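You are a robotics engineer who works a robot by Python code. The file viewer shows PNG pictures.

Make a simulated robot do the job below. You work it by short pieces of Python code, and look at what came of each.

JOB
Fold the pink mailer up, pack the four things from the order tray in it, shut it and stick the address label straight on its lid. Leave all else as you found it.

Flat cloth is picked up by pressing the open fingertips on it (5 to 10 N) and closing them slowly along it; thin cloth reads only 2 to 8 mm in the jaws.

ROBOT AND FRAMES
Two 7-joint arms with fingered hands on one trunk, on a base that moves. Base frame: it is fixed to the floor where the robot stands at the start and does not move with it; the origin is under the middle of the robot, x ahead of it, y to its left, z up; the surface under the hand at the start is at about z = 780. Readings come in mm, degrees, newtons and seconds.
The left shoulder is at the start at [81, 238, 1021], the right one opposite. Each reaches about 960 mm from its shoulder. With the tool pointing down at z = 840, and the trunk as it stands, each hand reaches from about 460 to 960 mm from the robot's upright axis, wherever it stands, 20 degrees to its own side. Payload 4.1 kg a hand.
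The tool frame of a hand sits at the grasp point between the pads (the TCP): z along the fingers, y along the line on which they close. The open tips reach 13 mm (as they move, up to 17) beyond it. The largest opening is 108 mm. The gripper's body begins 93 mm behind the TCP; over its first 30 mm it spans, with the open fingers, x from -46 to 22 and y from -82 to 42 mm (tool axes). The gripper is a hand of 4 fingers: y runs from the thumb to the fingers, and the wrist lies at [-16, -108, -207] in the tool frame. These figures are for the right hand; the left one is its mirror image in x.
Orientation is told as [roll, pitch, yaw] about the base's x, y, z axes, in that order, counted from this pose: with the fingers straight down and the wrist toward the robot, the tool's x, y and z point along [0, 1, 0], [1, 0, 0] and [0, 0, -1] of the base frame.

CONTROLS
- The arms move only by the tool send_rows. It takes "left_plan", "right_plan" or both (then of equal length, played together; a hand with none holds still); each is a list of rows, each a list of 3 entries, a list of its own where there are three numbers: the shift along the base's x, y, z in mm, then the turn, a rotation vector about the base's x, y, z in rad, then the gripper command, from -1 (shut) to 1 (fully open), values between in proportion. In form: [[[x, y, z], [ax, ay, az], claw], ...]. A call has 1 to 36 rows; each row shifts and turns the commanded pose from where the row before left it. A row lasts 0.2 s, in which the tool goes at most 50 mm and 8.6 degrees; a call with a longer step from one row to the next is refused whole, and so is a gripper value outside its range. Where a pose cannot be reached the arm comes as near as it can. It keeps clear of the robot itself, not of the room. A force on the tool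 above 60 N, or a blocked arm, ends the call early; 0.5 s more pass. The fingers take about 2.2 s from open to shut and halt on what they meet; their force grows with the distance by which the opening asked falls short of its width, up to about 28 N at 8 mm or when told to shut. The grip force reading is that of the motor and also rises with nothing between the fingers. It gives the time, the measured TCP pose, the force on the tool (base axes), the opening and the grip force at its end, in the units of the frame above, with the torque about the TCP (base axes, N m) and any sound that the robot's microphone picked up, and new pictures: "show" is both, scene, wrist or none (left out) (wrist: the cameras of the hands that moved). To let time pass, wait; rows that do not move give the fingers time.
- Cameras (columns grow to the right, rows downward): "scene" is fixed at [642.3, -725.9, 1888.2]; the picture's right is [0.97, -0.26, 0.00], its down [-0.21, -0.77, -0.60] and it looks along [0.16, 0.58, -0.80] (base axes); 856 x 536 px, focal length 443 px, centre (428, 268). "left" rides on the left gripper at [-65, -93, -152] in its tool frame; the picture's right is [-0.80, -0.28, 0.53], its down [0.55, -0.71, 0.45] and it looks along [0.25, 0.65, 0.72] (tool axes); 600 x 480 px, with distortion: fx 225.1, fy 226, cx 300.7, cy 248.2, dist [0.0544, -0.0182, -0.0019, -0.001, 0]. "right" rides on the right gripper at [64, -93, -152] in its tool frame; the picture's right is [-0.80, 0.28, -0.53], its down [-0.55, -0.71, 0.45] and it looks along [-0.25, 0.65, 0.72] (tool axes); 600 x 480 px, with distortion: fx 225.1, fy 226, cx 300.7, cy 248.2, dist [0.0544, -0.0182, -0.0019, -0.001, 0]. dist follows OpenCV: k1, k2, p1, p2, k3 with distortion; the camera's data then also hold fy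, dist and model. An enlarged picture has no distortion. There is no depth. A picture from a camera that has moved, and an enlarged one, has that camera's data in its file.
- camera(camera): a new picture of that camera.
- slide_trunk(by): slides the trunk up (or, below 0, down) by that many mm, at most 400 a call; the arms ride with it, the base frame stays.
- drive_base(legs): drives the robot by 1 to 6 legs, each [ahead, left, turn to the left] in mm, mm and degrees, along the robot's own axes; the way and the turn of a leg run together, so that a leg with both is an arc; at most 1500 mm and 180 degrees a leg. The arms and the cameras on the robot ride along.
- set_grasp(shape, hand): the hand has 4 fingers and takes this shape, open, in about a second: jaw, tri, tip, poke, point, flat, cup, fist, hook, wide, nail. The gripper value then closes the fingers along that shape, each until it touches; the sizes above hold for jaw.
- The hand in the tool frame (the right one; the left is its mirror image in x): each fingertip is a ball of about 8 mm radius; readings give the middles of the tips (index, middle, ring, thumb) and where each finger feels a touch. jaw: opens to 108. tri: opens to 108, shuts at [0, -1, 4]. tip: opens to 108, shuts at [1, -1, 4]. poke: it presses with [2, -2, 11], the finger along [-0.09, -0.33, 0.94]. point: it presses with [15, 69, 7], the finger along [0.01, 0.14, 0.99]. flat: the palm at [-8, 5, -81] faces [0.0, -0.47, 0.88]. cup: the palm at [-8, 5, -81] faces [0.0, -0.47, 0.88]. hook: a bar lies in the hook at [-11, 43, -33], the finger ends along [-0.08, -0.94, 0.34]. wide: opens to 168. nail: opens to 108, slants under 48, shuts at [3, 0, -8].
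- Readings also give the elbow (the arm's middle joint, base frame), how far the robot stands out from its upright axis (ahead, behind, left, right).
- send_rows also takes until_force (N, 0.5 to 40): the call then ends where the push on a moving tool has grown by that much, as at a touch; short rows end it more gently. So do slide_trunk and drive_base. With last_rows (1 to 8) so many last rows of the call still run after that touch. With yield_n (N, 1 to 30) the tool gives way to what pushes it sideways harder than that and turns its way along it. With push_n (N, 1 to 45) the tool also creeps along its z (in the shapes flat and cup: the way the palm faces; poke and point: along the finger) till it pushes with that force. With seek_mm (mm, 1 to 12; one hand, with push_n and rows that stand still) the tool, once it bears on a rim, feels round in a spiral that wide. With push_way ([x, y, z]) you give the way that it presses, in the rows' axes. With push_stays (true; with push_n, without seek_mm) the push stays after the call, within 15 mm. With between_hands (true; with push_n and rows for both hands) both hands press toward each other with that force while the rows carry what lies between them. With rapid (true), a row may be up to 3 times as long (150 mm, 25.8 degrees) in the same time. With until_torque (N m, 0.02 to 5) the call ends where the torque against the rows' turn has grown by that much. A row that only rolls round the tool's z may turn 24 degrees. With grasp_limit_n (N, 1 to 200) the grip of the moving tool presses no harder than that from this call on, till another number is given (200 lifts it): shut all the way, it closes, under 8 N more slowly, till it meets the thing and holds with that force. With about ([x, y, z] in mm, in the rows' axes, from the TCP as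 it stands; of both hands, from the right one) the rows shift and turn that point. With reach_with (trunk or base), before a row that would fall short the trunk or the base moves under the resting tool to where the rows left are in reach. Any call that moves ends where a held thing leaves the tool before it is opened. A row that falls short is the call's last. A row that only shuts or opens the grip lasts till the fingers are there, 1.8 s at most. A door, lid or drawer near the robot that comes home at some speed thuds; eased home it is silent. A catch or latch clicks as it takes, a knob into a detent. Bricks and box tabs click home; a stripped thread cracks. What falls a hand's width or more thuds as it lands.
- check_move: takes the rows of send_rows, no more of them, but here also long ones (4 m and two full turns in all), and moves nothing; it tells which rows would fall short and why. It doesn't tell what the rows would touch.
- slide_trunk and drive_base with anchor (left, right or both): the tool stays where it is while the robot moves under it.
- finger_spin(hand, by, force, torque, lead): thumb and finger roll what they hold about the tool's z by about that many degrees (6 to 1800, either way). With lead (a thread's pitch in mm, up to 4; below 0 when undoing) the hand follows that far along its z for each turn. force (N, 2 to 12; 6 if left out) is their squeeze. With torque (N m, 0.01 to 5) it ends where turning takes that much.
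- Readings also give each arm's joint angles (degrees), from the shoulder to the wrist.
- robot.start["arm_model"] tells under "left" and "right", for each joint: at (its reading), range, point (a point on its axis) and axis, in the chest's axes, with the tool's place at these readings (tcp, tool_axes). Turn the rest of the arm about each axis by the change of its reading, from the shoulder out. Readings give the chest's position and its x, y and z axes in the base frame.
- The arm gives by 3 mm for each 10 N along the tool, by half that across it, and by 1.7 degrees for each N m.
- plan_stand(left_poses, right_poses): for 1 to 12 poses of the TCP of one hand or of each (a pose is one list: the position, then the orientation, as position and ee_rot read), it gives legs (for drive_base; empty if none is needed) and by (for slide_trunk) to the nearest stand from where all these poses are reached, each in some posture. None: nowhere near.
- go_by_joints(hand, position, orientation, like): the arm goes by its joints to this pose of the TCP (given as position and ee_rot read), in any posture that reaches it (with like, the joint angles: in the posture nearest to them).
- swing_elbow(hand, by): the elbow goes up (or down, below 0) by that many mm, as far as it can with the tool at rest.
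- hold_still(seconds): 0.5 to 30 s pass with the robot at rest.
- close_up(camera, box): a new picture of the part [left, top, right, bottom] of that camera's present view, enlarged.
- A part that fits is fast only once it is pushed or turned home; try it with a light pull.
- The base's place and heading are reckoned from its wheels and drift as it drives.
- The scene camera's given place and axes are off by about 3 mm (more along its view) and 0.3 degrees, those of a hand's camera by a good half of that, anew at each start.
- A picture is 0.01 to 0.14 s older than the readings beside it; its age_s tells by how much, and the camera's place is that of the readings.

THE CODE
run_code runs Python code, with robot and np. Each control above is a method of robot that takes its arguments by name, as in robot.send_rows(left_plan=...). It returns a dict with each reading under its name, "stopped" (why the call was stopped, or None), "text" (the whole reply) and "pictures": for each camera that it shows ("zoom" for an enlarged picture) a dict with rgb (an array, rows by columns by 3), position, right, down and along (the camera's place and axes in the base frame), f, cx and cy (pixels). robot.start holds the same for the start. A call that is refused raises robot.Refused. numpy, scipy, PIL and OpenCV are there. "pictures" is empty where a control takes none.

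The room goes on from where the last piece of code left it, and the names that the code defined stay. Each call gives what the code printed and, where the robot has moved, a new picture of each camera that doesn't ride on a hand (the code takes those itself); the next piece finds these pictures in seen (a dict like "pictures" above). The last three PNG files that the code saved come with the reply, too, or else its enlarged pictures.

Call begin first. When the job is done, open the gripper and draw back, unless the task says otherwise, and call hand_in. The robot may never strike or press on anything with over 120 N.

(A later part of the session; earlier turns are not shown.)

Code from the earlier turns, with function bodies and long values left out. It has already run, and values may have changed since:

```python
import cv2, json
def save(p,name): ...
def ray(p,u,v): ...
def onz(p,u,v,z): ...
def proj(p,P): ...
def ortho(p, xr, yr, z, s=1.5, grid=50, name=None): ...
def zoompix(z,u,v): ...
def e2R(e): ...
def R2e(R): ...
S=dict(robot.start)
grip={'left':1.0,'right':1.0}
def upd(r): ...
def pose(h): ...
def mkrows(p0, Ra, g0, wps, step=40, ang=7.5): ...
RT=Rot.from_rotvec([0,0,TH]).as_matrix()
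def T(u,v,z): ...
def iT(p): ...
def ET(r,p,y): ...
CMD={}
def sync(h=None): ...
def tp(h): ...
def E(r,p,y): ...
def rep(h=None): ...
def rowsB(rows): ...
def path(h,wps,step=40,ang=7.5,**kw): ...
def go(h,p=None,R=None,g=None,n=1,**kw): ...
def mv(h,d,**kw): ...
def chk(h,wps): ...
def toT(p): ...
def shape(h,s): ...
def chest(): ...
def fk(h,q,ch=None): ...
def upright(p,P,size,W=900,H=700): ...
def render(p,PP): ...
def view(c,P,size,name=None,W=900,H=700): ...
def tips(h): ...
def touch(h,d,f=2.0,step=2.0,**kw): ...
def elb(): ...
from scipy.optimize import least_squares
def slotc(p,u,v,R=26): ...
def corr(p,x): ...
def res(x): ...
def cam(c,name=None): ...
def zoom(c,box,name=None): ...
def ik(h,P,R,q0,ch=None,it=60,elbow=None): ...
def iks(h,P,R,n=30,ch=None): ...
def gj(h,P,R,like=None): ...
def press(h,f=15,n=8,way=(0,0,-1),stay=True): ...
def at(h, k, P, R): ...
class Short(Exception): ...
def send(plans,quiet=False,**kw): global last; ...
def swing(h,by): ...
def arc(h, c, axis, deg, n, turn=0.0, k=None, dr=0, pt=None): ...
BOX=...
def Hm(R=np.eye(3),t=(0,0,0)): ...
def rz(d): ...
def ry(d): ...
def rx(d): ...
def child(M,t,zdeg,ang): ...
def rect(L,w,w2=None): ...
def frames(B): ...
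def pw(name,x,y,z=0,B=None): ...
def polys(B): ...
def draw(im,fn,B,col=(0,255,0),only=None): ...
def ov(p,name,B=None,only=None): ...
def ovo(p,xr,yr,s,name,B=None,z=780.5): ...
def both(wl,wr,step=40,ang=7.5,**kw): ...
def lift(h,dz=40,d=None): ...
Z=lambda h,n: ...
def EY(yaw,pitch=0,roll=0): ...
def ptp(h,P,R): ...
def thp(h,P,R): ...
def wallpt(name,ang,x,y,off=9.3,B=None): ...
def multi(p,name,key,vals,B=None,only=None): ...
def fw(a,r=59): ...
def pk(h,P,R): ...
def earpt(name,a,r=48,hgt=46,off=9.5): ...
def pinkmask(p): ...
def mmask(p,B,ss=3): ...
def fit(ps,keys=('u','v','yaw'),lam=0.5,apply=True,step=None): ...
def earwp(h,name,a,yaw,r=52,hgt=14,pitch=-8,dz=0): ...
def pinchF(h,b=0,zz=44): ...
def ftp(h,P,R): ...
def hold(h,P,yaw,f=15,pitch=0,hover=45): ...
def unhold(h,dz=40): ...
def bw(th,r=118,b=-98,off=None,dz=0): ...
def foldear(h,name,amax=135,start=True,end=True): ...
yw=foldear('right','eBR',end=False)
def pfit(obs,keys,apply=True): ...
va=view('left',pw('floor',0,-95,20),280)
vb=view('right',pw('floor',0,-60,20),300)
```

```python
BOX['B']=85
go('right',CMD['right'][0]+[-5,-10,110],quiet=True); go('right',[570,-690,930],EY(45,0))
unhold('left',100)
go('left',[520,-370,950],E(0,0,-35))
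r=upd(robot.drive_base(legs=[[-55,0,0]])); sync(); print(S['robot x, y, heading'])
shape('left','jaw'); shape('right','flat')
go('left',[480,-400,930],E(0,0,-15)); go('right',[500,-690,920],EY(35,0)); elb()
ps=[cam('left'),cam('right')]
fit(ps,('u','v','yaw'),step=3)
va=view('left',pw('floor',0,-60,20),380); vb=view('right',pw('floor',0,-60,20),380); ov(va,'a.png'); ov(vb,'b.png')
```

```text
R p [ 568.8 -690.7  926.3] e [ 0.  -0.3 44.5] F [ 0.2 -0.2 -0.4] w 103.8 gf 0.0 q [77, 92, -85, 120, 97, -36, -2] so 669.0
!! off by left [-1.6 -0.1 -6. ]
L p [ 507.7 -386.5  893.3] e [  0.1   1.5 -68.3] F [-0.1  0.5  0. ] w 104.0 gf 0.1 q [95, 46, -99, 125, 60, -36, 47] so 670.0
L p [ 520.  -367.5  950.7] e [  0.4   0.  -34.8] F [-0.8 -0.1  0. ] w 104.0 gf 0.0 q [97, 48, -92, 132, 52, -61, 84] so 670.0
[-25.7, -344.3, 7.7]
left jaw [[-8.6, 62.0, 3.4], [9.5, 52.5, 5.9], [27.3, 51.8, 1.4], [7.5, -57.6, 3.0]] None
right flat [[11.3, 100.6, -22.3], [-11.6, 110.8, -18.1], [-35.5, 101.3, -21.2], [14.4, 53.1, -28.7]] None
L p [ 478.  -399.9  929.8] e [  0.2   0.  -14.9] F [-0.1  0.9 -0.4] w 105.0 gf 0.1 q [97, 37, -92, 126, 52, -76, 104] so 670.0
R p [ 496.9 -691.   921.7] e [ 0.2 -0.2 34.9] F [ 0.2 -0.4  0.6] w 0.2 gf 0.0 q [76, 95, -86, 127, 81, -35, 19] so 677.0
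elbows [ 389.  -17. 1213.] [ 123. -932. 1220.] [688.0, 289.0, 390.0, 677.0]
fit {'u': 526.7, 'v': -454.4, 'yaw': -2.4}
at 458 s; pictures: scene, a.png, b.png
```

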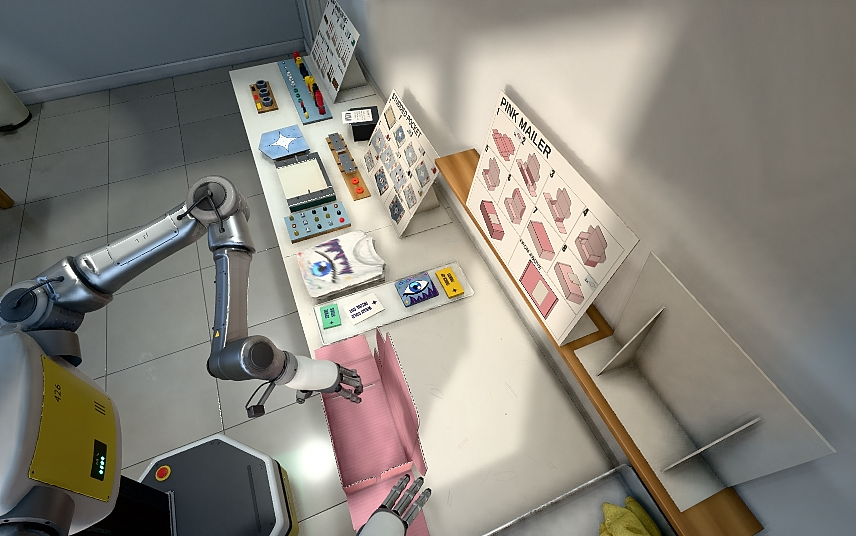

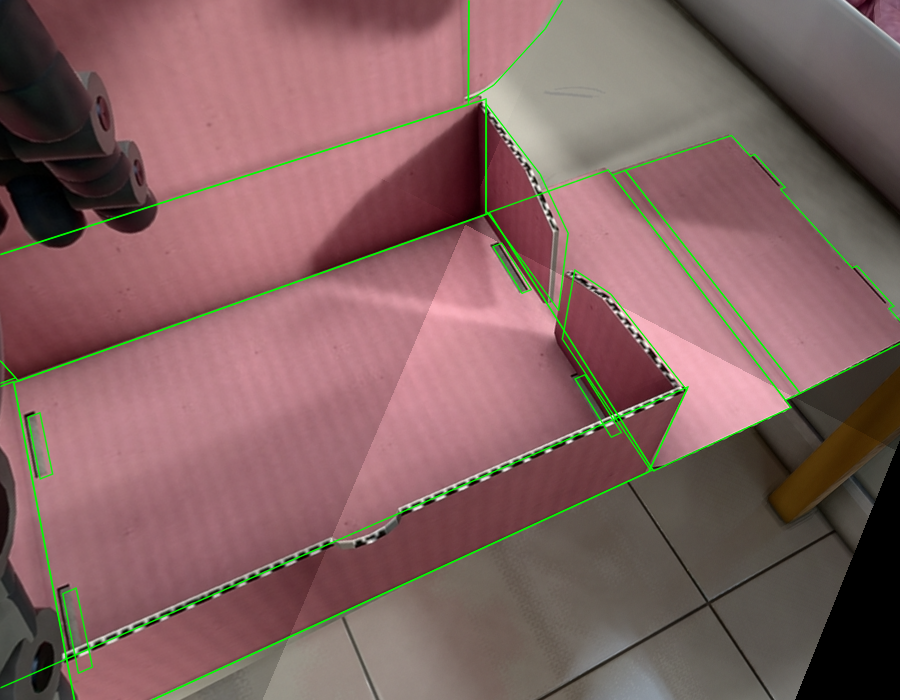

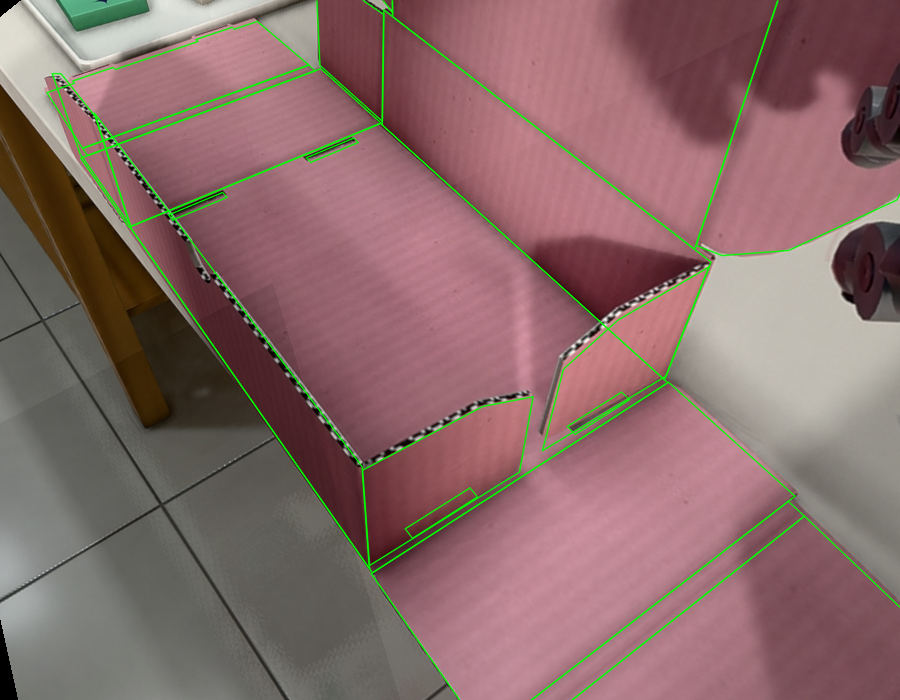

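```python
def hand_spheres(h,shp=None,g=None):
    shp=shp or S[h+'_shape']; g=grip[h] if g is None else g
    sp=[((-16,-108,-207),50,'wrist'),((-16,-75,-163),40,'wrist'),((64,-93,-152),20,'cam'),((45,-98,-172),14,'cam')]
    for y,z in((-45,-138),(-18,-122),(8,-106),(26,-94)):
        sp+=[((4,y,z),20,'palm'),((-30,y,z),20,'palm')]
    def chain(pts,r,n):
        out=[]
        for a,b in zip(pts[:-1],pts[1:]):
            for s in (0.5,1): out.append((tuple(np.array(a)+(np.array(b)-np.array(a))*s),r,n))
        return out
    w=54*(g+1)/2+8
    curl=lambda x:[(x,34,-87),(x,35,-42),(x,6,-38),(x,-7,-58)]
    if shp in('jaw','tri','tip','nail'):
        k=(w-8)/54; F=lambda x,dz=0:[(x,34,-87),(x,34+22*k,-42),(x,w+12*(1-k)+2,-17+dz),(x,w,4+dz)]
        ch=[F(9),F(-10),F(-28,-3)] if shp=='jaw' else ([F(9),F(-10),curl(-28)] if shp=='tri' else [F(1),curl(-10),curl(-28)])
        ch.append([(0,-30,-105),(-3,-28-27*k,-52),(-3,-w-12*(1-k)-3,-19),(-3,-w,3)])
    elif shp=='point': ch=[[(9,34,-87),(13,57,-44),(14,64,-20),(14.7,66.5,1)],curl(-10),curl(-28),[(0,-30,-105),(5,-15,-48),(9,10,-28),(11,34,-28)]]
    elif shp=='poke': ch=[[(9,34,-87),(6,25,-42),(4,9,-18),(1.8,0,3)],curl(-10),curl(-28),[(0,-30,-105),(0,-45,-55),(3,-24,-36),(6,-2,-42)]]
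    else: ch=[[(9,34,-87),(11,70,-56),(12.5,104,-26)],[(-10,36,-88),(-11,76,-54),(-11.8,113,-21)],[(-28,34,-87),(-32,69,-54),(-35,102,-22)],[(0,-25,-105),(8,3,-62),(12,32,-42),(14,55,-30)]]
    for c,n in zip(ch,('idx','mid','ring','thumb')):
        s=chain(c,9.5,n); s[-1]=(s[-1][0],8,n+'tip'); sp+=s
    sp.append(((0,-32,-85),18,'thumb'))
    P=np.array([s[0] for s in sp],float)
    if h=='left': P[:,0]*=-1
    return P,np.array([s[1] for s in sp]),[s[2] for s in sp]
def pdist(Q,poly):
    poly=np.array(poly,float); d=np.array([-cv2.pointPolygonTest(poly.astype(np.float32),(float(q[0]),float(q[1])),True) for q in Q])
    return np.hypot(np.maximum(d,0),Q[:,2])
def clear(h,p,R,B=None,shp=None,g=None,skip=(),thr=8,extra=True):
    P,r,nm=hand_spheres(h,shp,g); W=p+P@R.T; out=[]
    for k,(M,poly) in frames(B or BOX).items():
        if k.startswith('slot') or k in skip: continue
        d=pdist((W-M[:3,3])@M[:3,:3],poly)-r-1.5; i=d.argmin()
        if d[i]<thr: out.append('%s-%s %.0f'%(k,nm[i],d[i]))
    if extra:
        d=np.where(W[:,0]>450,W[:,2]-779-r,99); i=d.argmin()
        if d[i]<thr: out.append('table-%s %.0f'%(nm[i],d[i]))
        d=np.sqrt(np.maximum(W[:,1]+748,0)**2+np.maximum(W[:,2]-852,0)**2+np.maximum(462-W[:,0],0)**2)-r; i=d.argmin()
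        if d[i]<thr+4: out.append('BIN-%s %.0f'%(nm[i],d[i]))
    return out
print(clear('right',*CMD['right'],thr=30), clear('left',*CMD['left'],thr=30))
go('right',[450,-700,920],EY(20,0))
P,R=pinchF('left',4); R=E(0,0,BOX['yaw']-3)
wp=[(P+[0,0,70],R,-0.3),(P,R,None)]
chk('left',wp)
path('left',wp[:1],quiet=True); path('left',wp[1:],step=20,quiet=True)
go('left',g=-1,n=4,grasp_limit_n=20,quiet=True); send({'left':Z('left',3)})
go('left',P+[38,-9,1],step=5)
BOX.update(u=BOX['u']+38,v=BOX['v']-9)
ps=[cam('left'),cam('right')]
fit(ps,('u','v','yaw'),step=3); ov(ps[1],'a.png')
```

```text
['dR-midtip 4'] []
R p [ 449.8 -701.1  921.4] e [-0.2  0.  19.9] F [-0.2  0.7  0.6] w 0.2 gf 0.1 q [70, 102, -85, 138, 58, -38, 50] so 686.0
every row is in reach
left 
L p [ 452.9 -448.3  827.4] e [ 0.  -0.1 -5.3] F [ 0.7 -1.2  1.8] w 7.1 gf 19.7 q [90, 22, -99, 119, 43, -83, 121] so 687.0
    left_touch: [[-6.2, 4.0, 3.0], [9.9, 3.9, 2.7], [27.0, 2.7, 0.5], [-2.4, 1.3, 0.3]]
L p [ 487.9 -456.2  827. ] e [ 0.  -0.2 -5.3] F [ 0.1  0.1 -0.1] w 6.3 gf 20.2 q [91, 22, -99, 112, 45, -78, 116] so 686.0
    left_touch: [[-8.1, 4.3, 3.3], [9.2, 2.2, 2.6], [27.1, 1.0, -0.2], [-1.1, 1.3, 0.4]]
fit {'u': 566.6, 'v': -461.3, 'yaw': 1.0}
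at 468 s; pictures: scene, a.png
```

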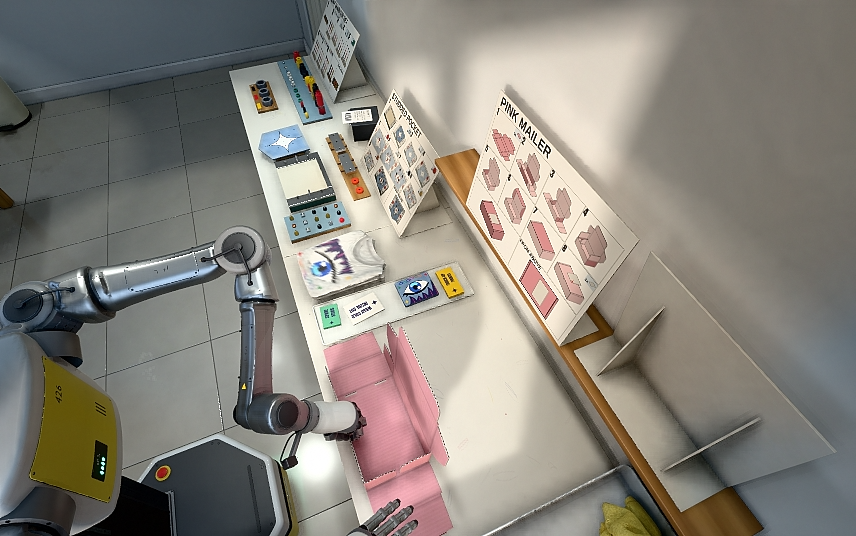

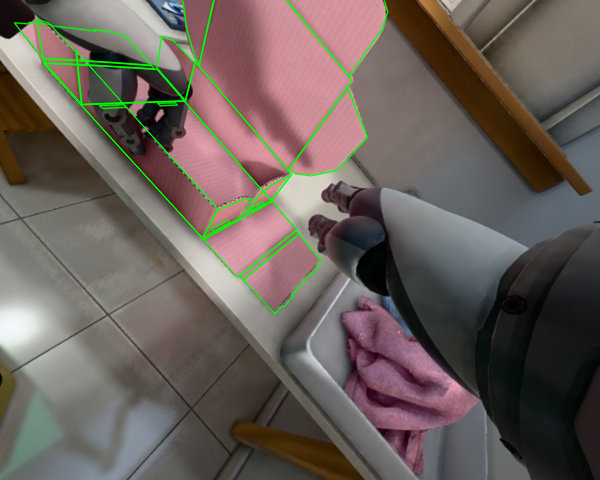

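```python
pin0=(CMD['left'][0].copy(),CMD['left'][1].copy())
c=pw('B',0,0,-1.5); ax=rz(BOX['yaw'])@[0,1,0]
tiltwp=arc('left',c,ax,19,6,1.0)
path('left',tiltwp+[(None,None,None,2)])
BOX0=dict(BOX)
BOX.update(tilt=-17,u=BOX['u']+76.5*(1-np.cos(np.radians(17))),z=781+76.5*np.sin(np.radians(17)),F=90)
ps=[cam('left'),cam('right')]
fit(ps,('u','v','z','tilt','yaw','B'),step=3); ov(ps[1],'a.png'); print(polys(BOX)['iR'][[0,1]],polys(BOX)['sR'])
Rr=EY(22,0)
wp=[(ftp('right',P,Rr),Rr,None) for P in ([478,-680,880],[478,-680,812],[495,-673,794],[528,-660,792])]
for w in wp: print(clear('right',w[0],w[1]))
r=chk('right',wp)
```

```text
L p [ 512.7 -455.3  874.9] e [-1.8 18.6 -5.6] F [-0.3  0.5  0.5] w 6.3 gf 19.5 q [95, 24, -89, 101, 74, -72, 95] so 686.0
    left_touch: [[-9.1, 4.0, 3.4], [9.5, 2.8, 2.8], [27.6, 0.7, 0.3], [-0.8, 0.8, 0.7]]
fit {'u': 569.9, 'v': -458.8, 'z': 804.8, 'tilt': -18.7, 'yaw': 0.6, 'B': 83.0}
[[ 502.8  -654.51  828.2 ]
 [ 505.38 -720.49  827.56]] [[ 498.19 -576.56  829.49]
 [ 498.93 -646.55  829.49]
 [ 644.79 -645.03  780.11]
 [ 644.06 -575.03  780.11]]
[]
[]
['table-midtip 7']
['sR-idx 7', 'tR-idx 7', 'iR-ring -1', 'table-midtip 5']
every row is in reach
right
at 470 s; pictures: scene, a.png
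```

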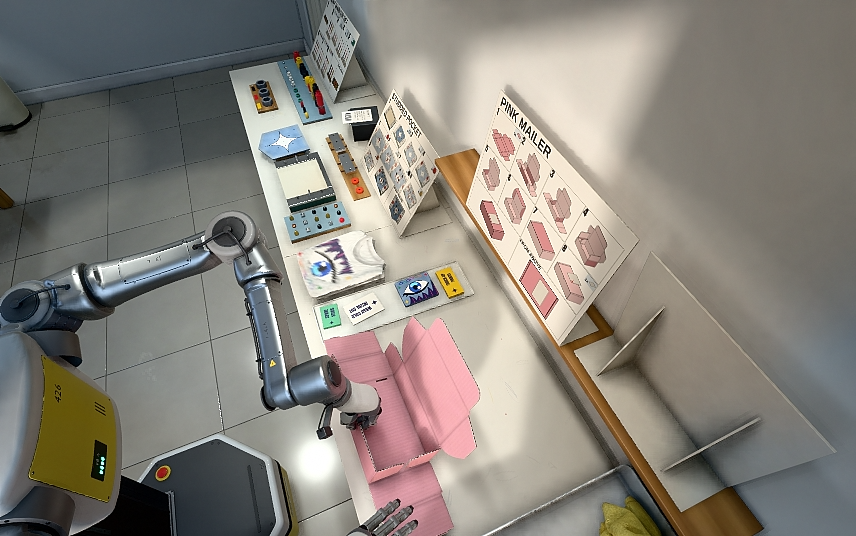

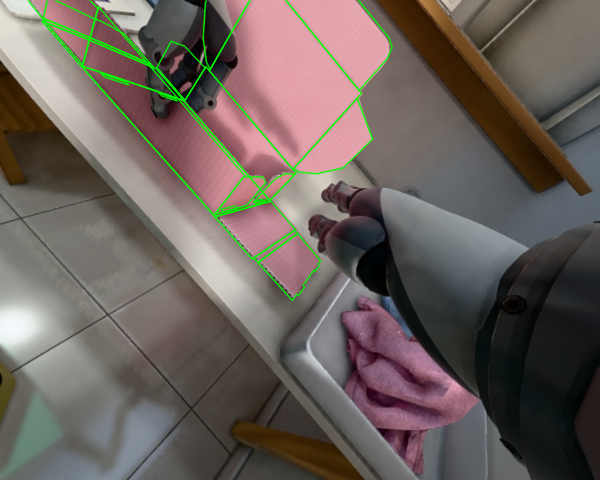

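```python
go('right',[470,-690,915],EY(20,-10),quiet=True); shape('right','nail'); go('right',g=-0.25,n=5)
TH_={'right':np.array([-1.0,-28.3,-8.7]),'left':np.array([1.0,-28.3,-8.7])}
Rr=EY(15,-29)
wp=[(thp('right',P,Rr),Rr,None) for P in ([475,-708,880],[478,-706,822],[512,-702,814])]
print(S['right_fingertips'])
for w in wp: print(clear('right',w[0],w[1]))
r=chk('right',wp)
B=dict(BOX0,sR=9); P=pw('iR',45,-59,-9.5,B); print(P,clear('right',thp('right',P,Rr),Rr,B))
```

```text
right nail [[0.3, 61.2, 3.3], [-9.0, -3.0, -47.4], [-27.4, -8.4, -57.3], [-6.8, -58.1, 2.9]] None
R p [ 469.8 -690.2  913.4] e [ -0.1 -10.1  19.9] F [ 0.1 -0.2  0.9] w 41.2 gf 0.1 q [62, 102, -86, 136, 32, -28, 67] so 690.0
[[0.5, 27.9, -8.8], [-8.8, -4.5, -49.5], [-27.4, -7.9, -60.1], [-0.5, -27.5, -9.3]]
[]
[]
['iR-thumb 0']
every row is in reach
right 
[ 511.8  -702.26  790.86] ['iR-thumb -5', 'table-thumbtip -6', 'BIN-ringtip 10']
at 476 s; pictures: scene
```

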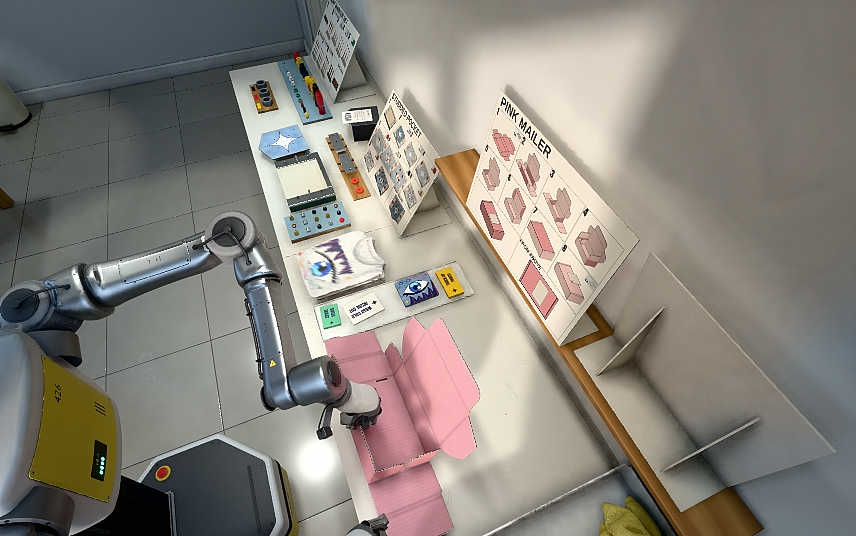

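```python
wp=[(thp('right',P,Rr),Rr,None) for P in ([475,-708,880],[478,-706,824],[492,-704,812],[507,-702,799])]
path('right',wp[:2],step=20); path('right',wp[2:],step=5); print(tips('right')); elb()
path('left',tiltwp[::-1][1:]+[(pin0[0]+[0,0,1],pin0[1],None,2)],step=6)
touch('left',[0,0,-10],3,step=1); press('left',12)
BOX=dict(BOX0,sR=10)
ps=[cam('left'),cam('right')]
fit(ps,('u','v','yaw','sR'),step=3); ov(view('right',[520,-650,800],250),'a.png'); ov(view('left',[520,-620,800],330),'b.png'); rep('right')
```

```text
R p [ 505.4 -697.2  830.8] e [ -0.3 -29.1  15. ] F [-0.4  0.2  0.1] w 41.2 gf 0.1 q [27, 89, -65, 117, -39, -25, 122] so 691.0
R p [ 532.4 -694.6  807.4] e [ -0.2 -28.8  15.1] F [ 0.4  0.  -0.2] w 41.2 gf 0.1 q [29, 84, -66, 111, -38, -24, 119] so 682.0
[[ 551.76 -688.79  828.55]
 [ 507.79 -710.14  848.64]
 [ 504.79 -730.17  856.34]
 [ 504.92 -702.46  802.3 ]]
elbows [ 405.  -99. 1178.] [ 105. -941. 1079.] [660.0, 289.0, 316.0, 682.0]
L p [ 489.  -456.   827.3] e [ 0.1  0.2 -5.3] F [ 0.9 -0.8  0.9] w 6.8 gf 20.3 q [90, 21, -100, 112, 44, -78, 117] so 681.0
    left_touch: [[-9.1, 4.4, 3.1], [9.2, 2.2, 2.9], [26.4, 1.4, -0.2], [-1.3, 0.1, 0.6]]
>> ["stopped in row 5 (left hand): the force on the tool changed by as much as was asked; the commanded pose now lies on the row's line, as far along as th"]
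L p [ 490.6 -455.8  825.9] e [ 0.1  0.2 -5.3] F [ 0.3 -0.2  1.8] w 7.0 gf 20.0 q [90, 22, -100, 112, 44, -78, 116] so 681.0
    left_touch: [[-9.2, 4.0, 3.2], [8.7, 1.1, 2.5], [26.5, 0.4, -0.2], [-0.2, 0.0, 1.2]]
L p [ 489.6 -455.8  824.8] e [ 0.2 -0.1 -5.4] F [-1.5  3.7 11.5] w 7.1 gf 20.2 q [90, 21, -100, 111, 44, -78, 116] so 680.0
    left_touch: [[-9.1, 4.4, 3.7], [9.7, 2.2, 1.5], [26.2, 0.6, 0.6], [-0.8, 0.4, 1.6]]
fit {'u': 566.1, 'v': -460.5, 'yaw': 0.3, 'sR': 13.3}
R p [ 531.9 -694.5  807.7] e [ -0.3 -28.8  15.1] F [ 0.4  0.1 -1.5] w 40.8 gf 0.0 q [28, 82, -65, 110, -39, -23, 120] so 680.0
at 486 s; pictures: scene, a.png, b.png
```

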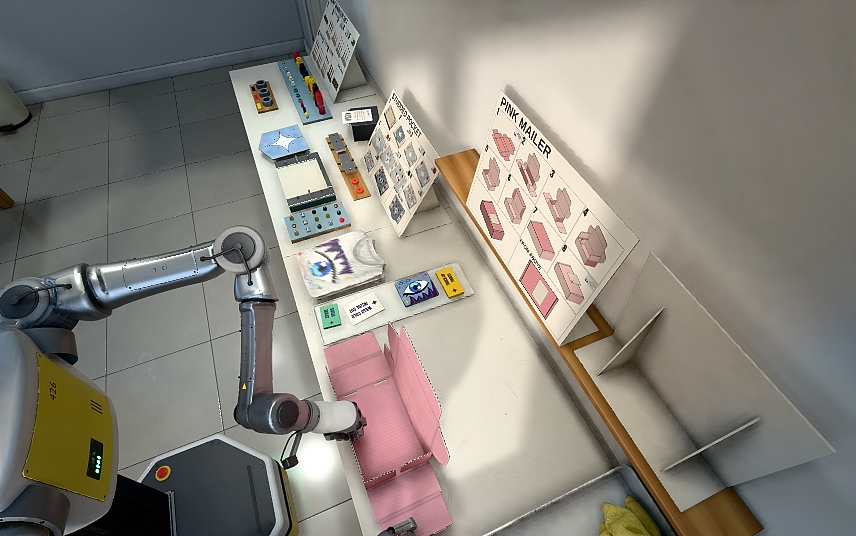

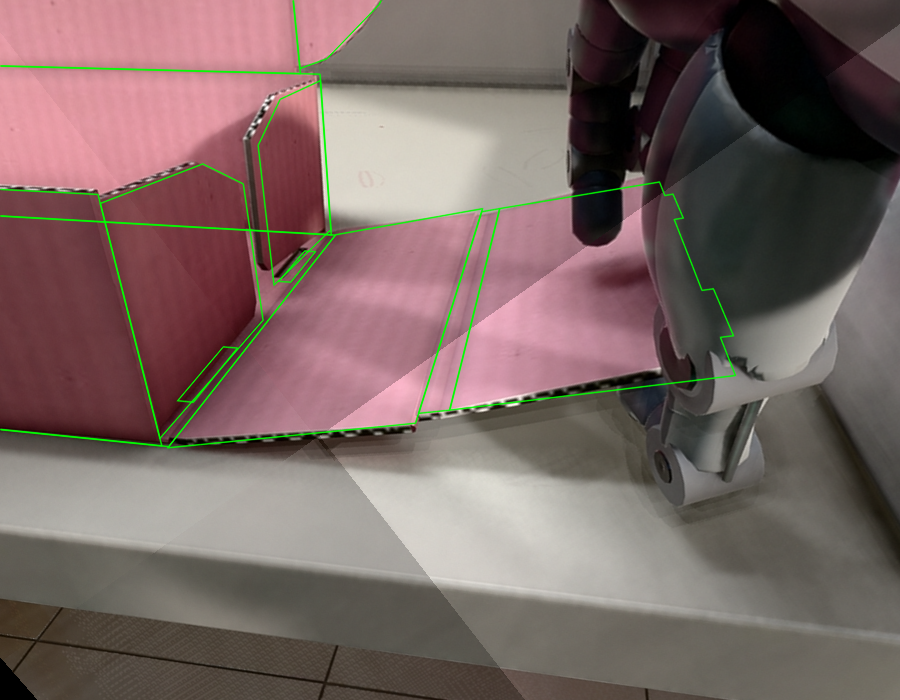

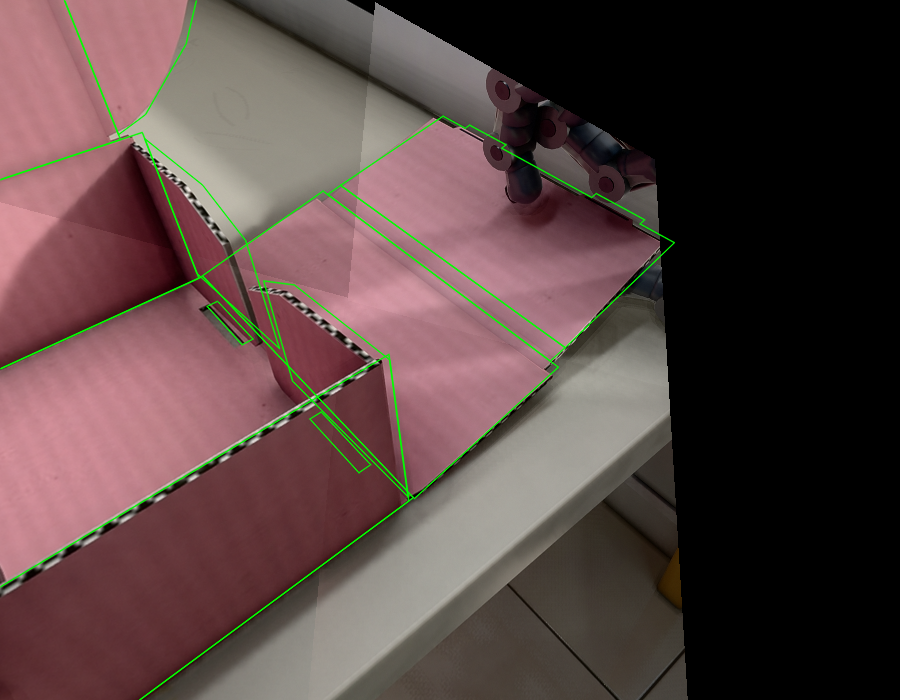

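```python
def sidept(n,sig,psi,r,a,off=9.5):
    s=1 if n=='L' else -1
    B=dict(BOX,**{'s'+n:sig,'t'+n:psi/2,'i'+n:psi/2}); return pw('i'+n,r,-s*a,-off,B),B
def sw(h,n,sig,psi):
    s=1 if h=='right' else -1; t=sig+psi
    a=np.interp(t,[25,45,100,130],[-58,-56,-5,8]); yaw=s*np.interp(t,[25,45,70,100,130],[15,25,50,78,85])+BOX['yaw']
    pit=np.interp(t,[25,100,150,190],[-29,-22,-8,0]); r=np.interp(t,[25,70],[48,53])
    P,B=sidept(n,sig,psi,r,a); R=EY(yaw,pit); return (thp(h,P,R),R,None),B
seq=[(10,8),(20,10),(30,12),(45,12),(60,12),(75,12),(90,14),(90,35),(90,60),(90,85),(90,105)]
for sg,ps_ in seq:
    w,B=sw('right','R',sg,ps_); print(sg,ps_,(w[0]+w[1]@TH_['right']).round(0),clear('right',w[0],w[1],B,skip=('iR',)))
r=chk('right',[sw('right','R',*q)[0] for q in seq])
```

```text
10 8 [ 509. -703.  801.] ['table-thumbtip 4', 'BIN-ringtip 10']
20 10 [ 510. -698.  824.] []
30 12 [ 511. -688.  847.] []
45 12 [ 522. -668.  875.] []
60 12 [ 536. -641.  896.] []
75 12 [ 550. -609.  909.] []
90 14 [ 563. -573.  913.] []
90 35 [ 572. -552.  907.] []
90 60 [ 574. -532.  893.] []
90 85 [ 574. -520.  871.] []
90 105 [ 574. -517.  851.] []
every row is in reach
right
at 486 s; pictures: scene
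```

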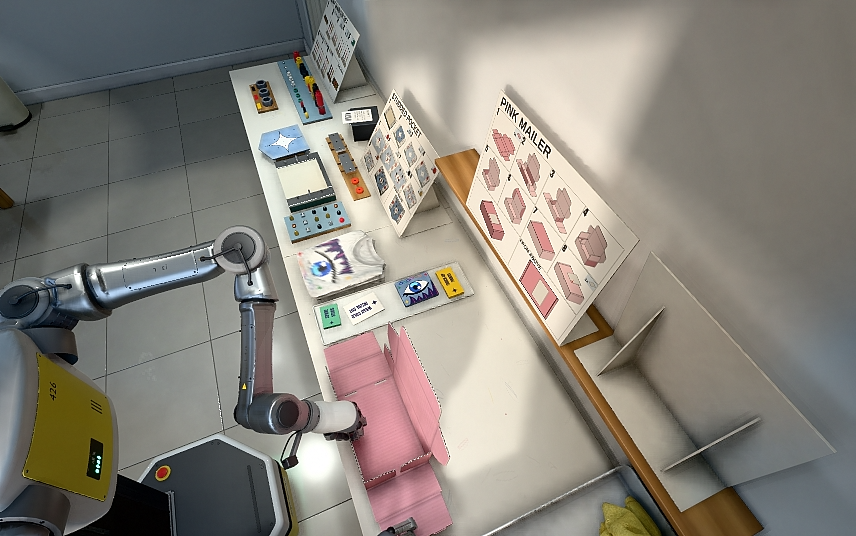

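```python
def runseq(h,n,seq,sub=3,fmax=6):
    for q0,q1 in zip(seq[:-1],seq[1:]):
        path(h,[sw(h,n,*q)[0] for q in np.linspace(q0,q1,sub+1)[1:]],quiet=True)
        F=RT.T@np.array(S[h+'_contact_force']); print(q1,F.round(1),np.round(S[h+'_joint angles']).astype(int).tolist(),S['stands out'][3])
        if np.linalg.norm(F)>fmax: print('FORCE'); return False
    BOX.update(sw(h,n,*q1)[1]); return True
runseq('right','R',seq[:7])
ov(view('left',pw('floor',0,-110,60),330),'a.png'); ov(view('right',pw('floor',-20,-110,60),300),'b.png'); rep()
```

```text
(20, 10) [-0.5 -0.8 -0.7] [30, 84, -65, 111, -36, -20, 118] 683.0
(30, 12) [-0.1 -0.3 -1.4] [33, 86, -65, 111, -35, -12, 116] 684.0
(45, 12) [-0.5 -0.2 -1.2] [36, 84, -61, 106, -34, 6, 112] 677.0
(60, 12) [-0.2 -0.8 -1.3] [43, 80, -60, 99, -36, 24, 109] 663.0
(75, 12) [-0.7 -0.6 -0.1] [50, 74, -62, 91, -36, 39, 104] 640.0
(90, 14) [-0.2  0.2  0.7] [57, 67, -65, 83, -37, 52, 100] 607.0
L p [ 489.5 -455.8  824.5] e [ 0.1 -0.1 -5.4] F [ 0.6  2.7 11.7] w 6.3 gf 19.7 q [90, 21, -100, 112, 44, -78, 116] so 607.0
R p [ 566.3 -544.3  917.8] e [ -0.1 -20.9  79.3] F [-0.2  0.2  0.7] w 41.5 gf 0.0 q [57, 67, -65, 83, -37, 52, 100] so 607.0
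at 494 s; pictures: scene, a.png, b.png
```

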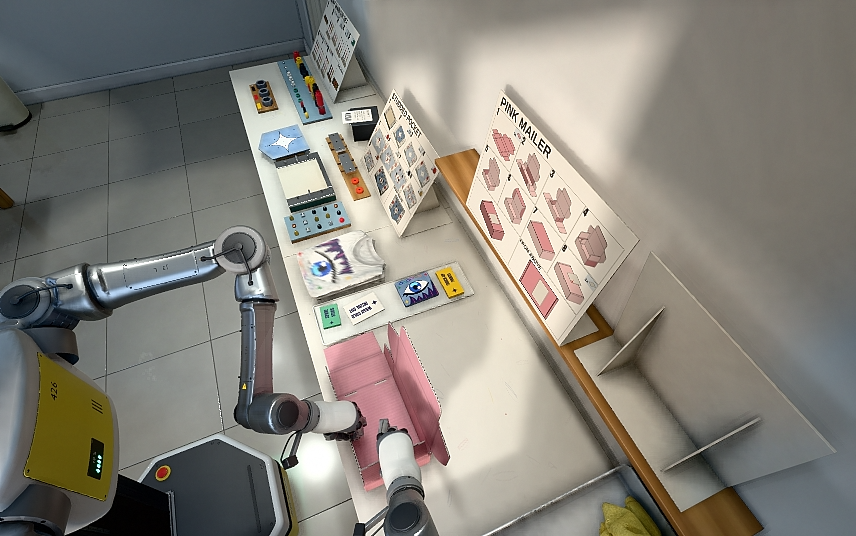

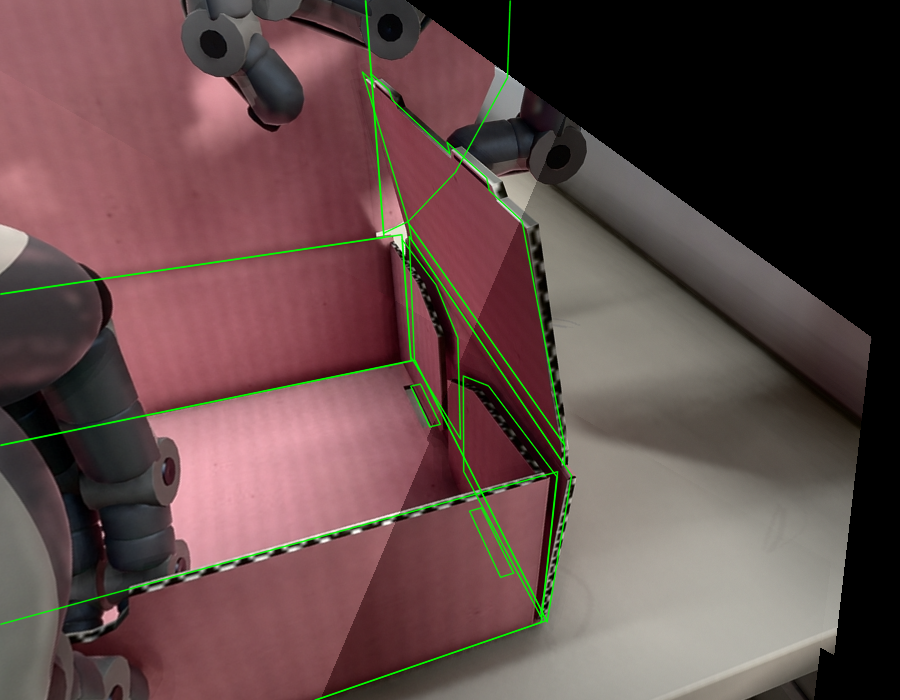

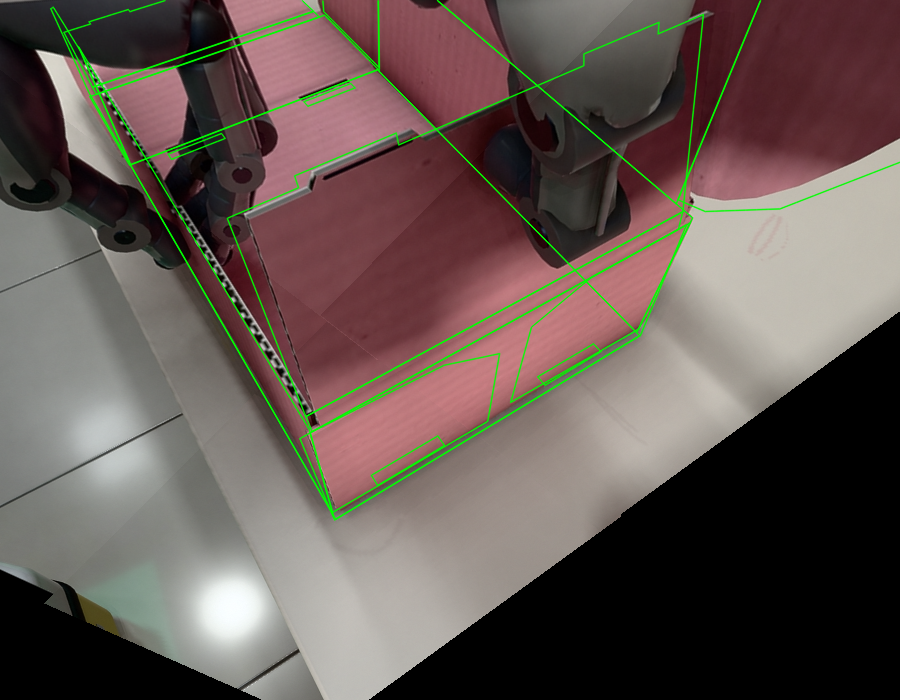

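```python
BOX.update(u=567.5,v=-459)
runseq('right','R',seq[6:],fmax=7)
ov(view('left',pw('floor',0,-90,60),300),'a.png'); ov(view('right',pw('floor',-20,-90,60),300),'b.png'); rep()
```

```text
(90, 35) [ 0.2 -1.3  0.6] [64, 62, -70, 79, -42, 56, 103] 583.0
(90, 60) [-0.1 -2.2  2.9] [68, 59, -75, 78, -48, 56, 108] 565.0
(90, 85) [ 0.7 -0.3  0. ] [70, 57, -78, 77, -52, 54, 112] 551.0
(90, 105) [ 1.1 -0.3  2.7] [71, 55, -81, 76, -55, 53, 113] 544.0
L p [ 489.3 -455.8  824.4] e [ 0.2 -0.1 -5.2] F [-0.3  1.7 10.7] w 6.3 gf 19.9 q [90, 21, -100, 112, 44, -78, 117] so 544.0
R p [ 575.5 -489.1  845.1] e [-0.3 -0.2 85.6] F [ 1.1 -0.3  2.7] w 41.2 gf 0.1 q [71, 55, -81, 76, -55, 53, 113] so 544.0
at 498 s; pictures: scene, a.png, b.png
```

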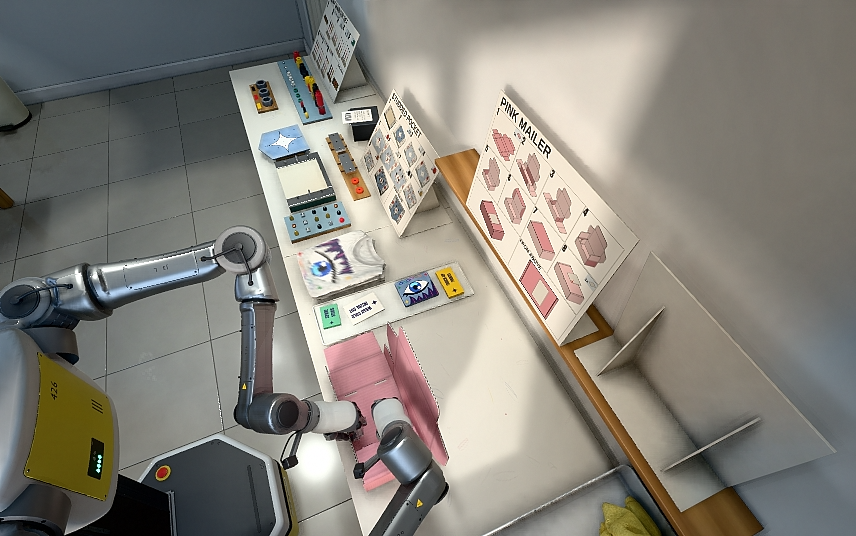

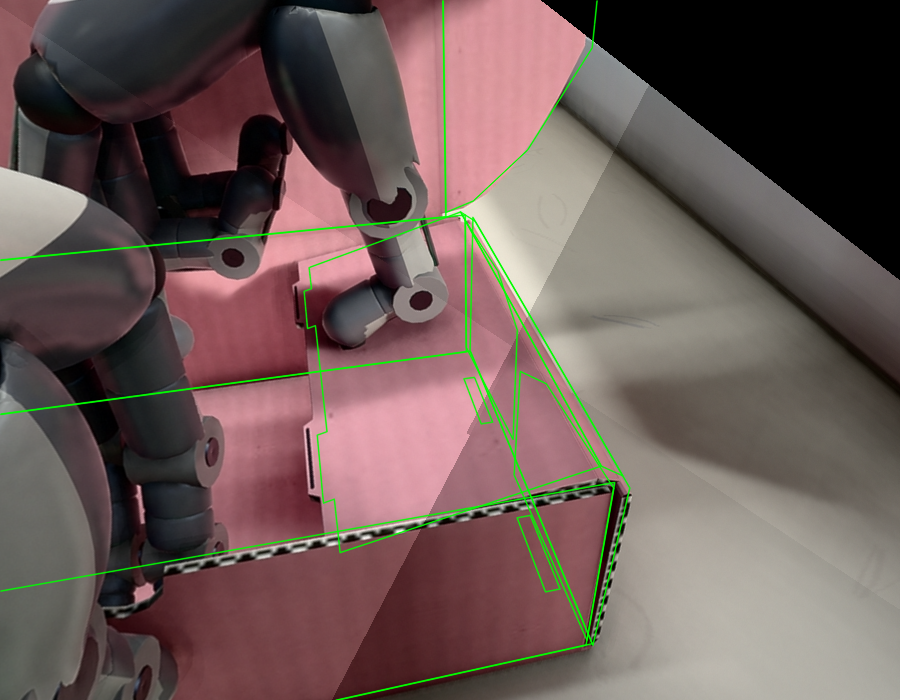

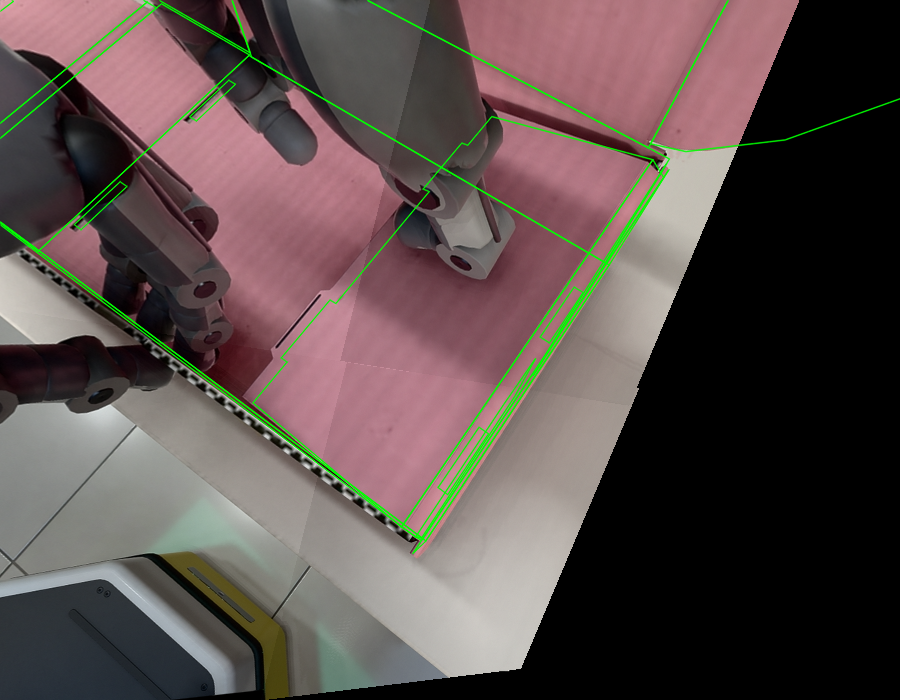

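```python
def swr(h,n,sig,psi,yaw=85,pit=-12,a=8):
    s=1 if h=='right' else -1
    P,B=sidept(n,sig,psi,53,a); R=EY(s*yaw+BOX['yaw'],pit); return (thp(h,P,R),R,None)
path('right',[swr('right','R',90,85,pit=-3),swr('right','R',85,65,pit=-8),swr('right','R',72,52),swr('right','R',58,42,pit=-18),swr('right','R',48,35,pit=-22)],step=10)
BOX.update(sR=55,tR=25,iR=25)
ps=[cam('left'),cam('right')]
va=view('left',pw('floor',0,-110,60),300); ov(va,'a.png'); vb=view('right',pw('floor',-20,-120,60),300); ov(vb,'b.png')
```

```text
R p [ 577.5 -615.1  896.4] e [ -0.1 -22.1  85.5] F [-1.   0.   2.1] w 41.8 gf 0.1 q [55, 65, -64, 69, -32, 67, 87] so 602.0
    right_touch: [[-3.4, 25.2, -0.2], -, -, -]
at 502 s; pictures: scene, a.png, b.png
```

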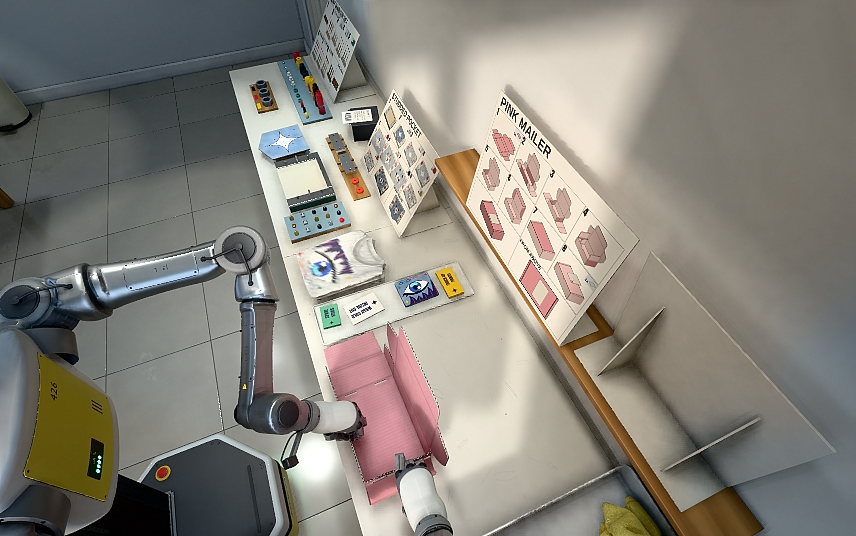

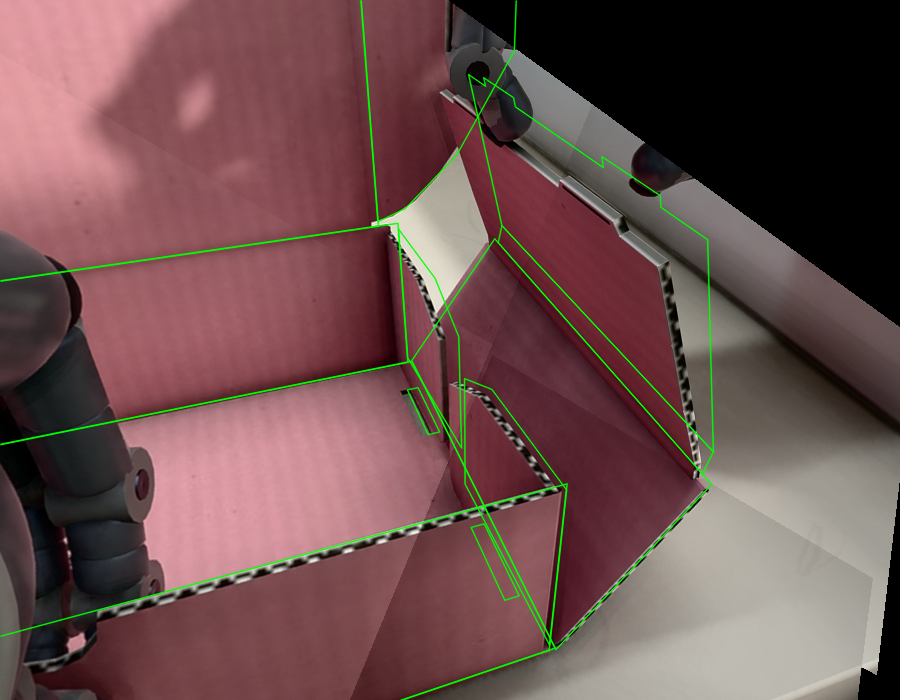

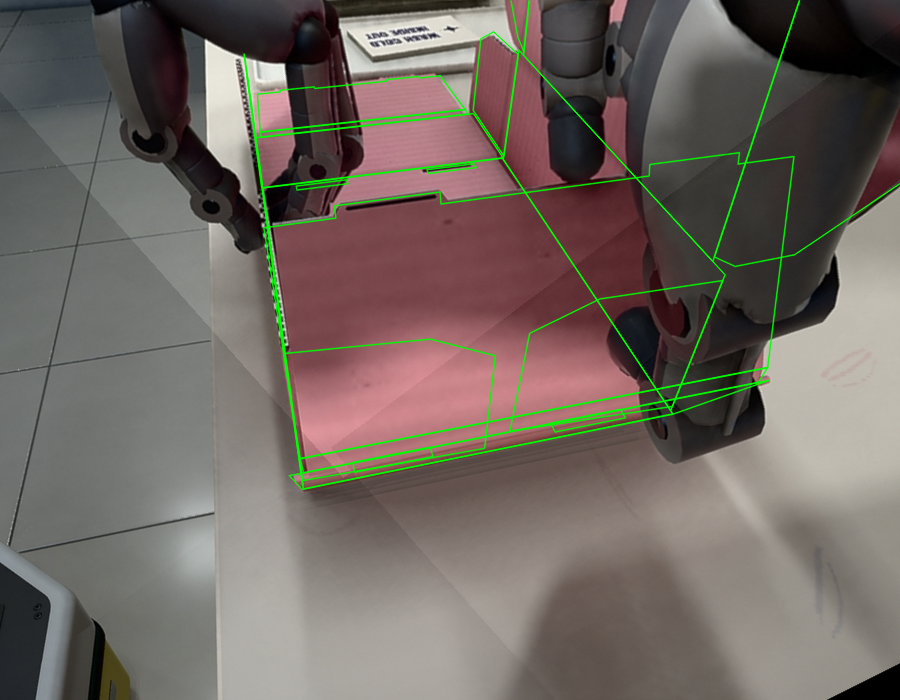

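```python
mv('right',[0,-25,45],step=15,quiet=True); shape('right','jaw')
def wrap(h,n,sig,psi,pit=None,w=None,zt=None,r=50,a=-2,off=9.5,toff=9.5):
    s=1 if h=='right' else -1
    Pf,B=sidept(n,sig,psi,r,a,off); Rb=rz(BOX['yaw']); inw=Rb@np.array([0,s,0.])
    if zt is not None:
        Pt=pw('floor',a,-s*(117+toff),zt); d=Pf-Pt; w=np.linalg.norm(d)/2; pit=-np.degrees(np.arctan2(d[2],d@inw))
    R=EY(s*90+BOX['yaw'],pit); p=Pf-R@np.array([0,w,3.5]); g=(w-8)/54*2-1
    return (p,R,float(np.clip(g,-1,1))),B
WS=[dict(sig=45,psi=50,pit=-35,w=36),dict(sig=55,psi=62,pit=-35,w=36),dict(sig=72,psi=62,pit=-35,w=36),dict(sig=90,psi=64,pit=-35,w=37),dict(sig=90,psi=82,zt=54,toff=13),
    dict(sig=90,psi=100,zt=46,toff=10.5),dict(sig=90,psi=118,zt=42),dict(sig=90,psi=135,zt=38,r=48),dict(sig=90,psi=150,zt=34,r=46),dict(sig=90,psi=165,zt=31,r=44),dict(sig=90,psi=180,zt=29,r=42)]
BOX.update(u=568,v=-458)
for q in WS:
    w_,B=wrap('right','R',**q); print(q['sig'],q['psi'],w_[0].round(0),R2e(w_[1]).round(0),round(w_[2],2),clear('right',w_[0],w_[1],B,g=w_[2],thr=5))
w0=wrap('right','R',**WS[0])[0]
r=chk('right',[(w0[0]+[0,0,40],w0[1],w0[2])]+[wrap('right','R',**q)[0] for q in WS])
```

```text
right jaw [[8.1, 57.2, 5.5], [-10.5, 54.8, 3.7], [-27.5, 51.3, 2.0], [-7.0, -58.3, 2.5]] None
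45 50 [ 567. -664.  871.] [ -0. -35.  90.] 0.04 ['iR-midtip -0']
55 62 [ 567. -633.  877.] [ -0. -35.  90.] 0.04 ['iR-midtip -0']
72 62 [ 567. -598.  880.] [ -0. -35.  90.] 0.04 ['iR-midtip -0']
90 64 [ 567. -562.  870.] [ -0. -35.  90.] 0.07 ['iR-midtip -0']
90 82 [ 567. -557.  857.] [  0. -30.  90.] 0.12 ['sR-thumbtip 4', 'iR-midtip -0']
90 100 [ 566. -553.  845.] [  0. -24.  90.] 0.07 ['eBR-thumbtip 4', 'eFR-thumbtip 4', 'sR-thumbtip 1', 'iR-idxtip -0']
90 118 [ 566. -553.  835.] [  0. -15.  90.] -0.05 ['eBR-thumbtip 3', 'eFR-thumbtip 3', 'sR-thumbtip 0', 'iR-idxtip -0']
90 135 [ 567. -556.  826.] [ 0. -8. 90.] -0.22 ['eBR-thumbtip 3', 'eFR-thumbtip 3', 'sR-thumbtip 0', 'iR-midtip -0']
90 150 [ 567. -560.  820.] [ 0. -4. 90.] -0.4 ['eBR-thumbtip 3', 'eFR-thumbtip 3', 'sR-thumbtip 0', 'iR-midtip -0']
90 165 [ 567. -566.  816.] [ 0. -0. 90.] -0.59 ['eBR-thumbtip 2', 'eFR-thumbtip 3', 'sR-thumbtip 0', 'iR-idxtip -0']
90 180 [ 567. -571.  813.] [ 0.  2. 90.] -0.8 ['eBR-thumbtip 2', 'eFR-thumbtip 3', 'sR-thumbtip -0', 'iR-midtip -0']
every row is in reach
right
at 505 s; pictures: scene
```

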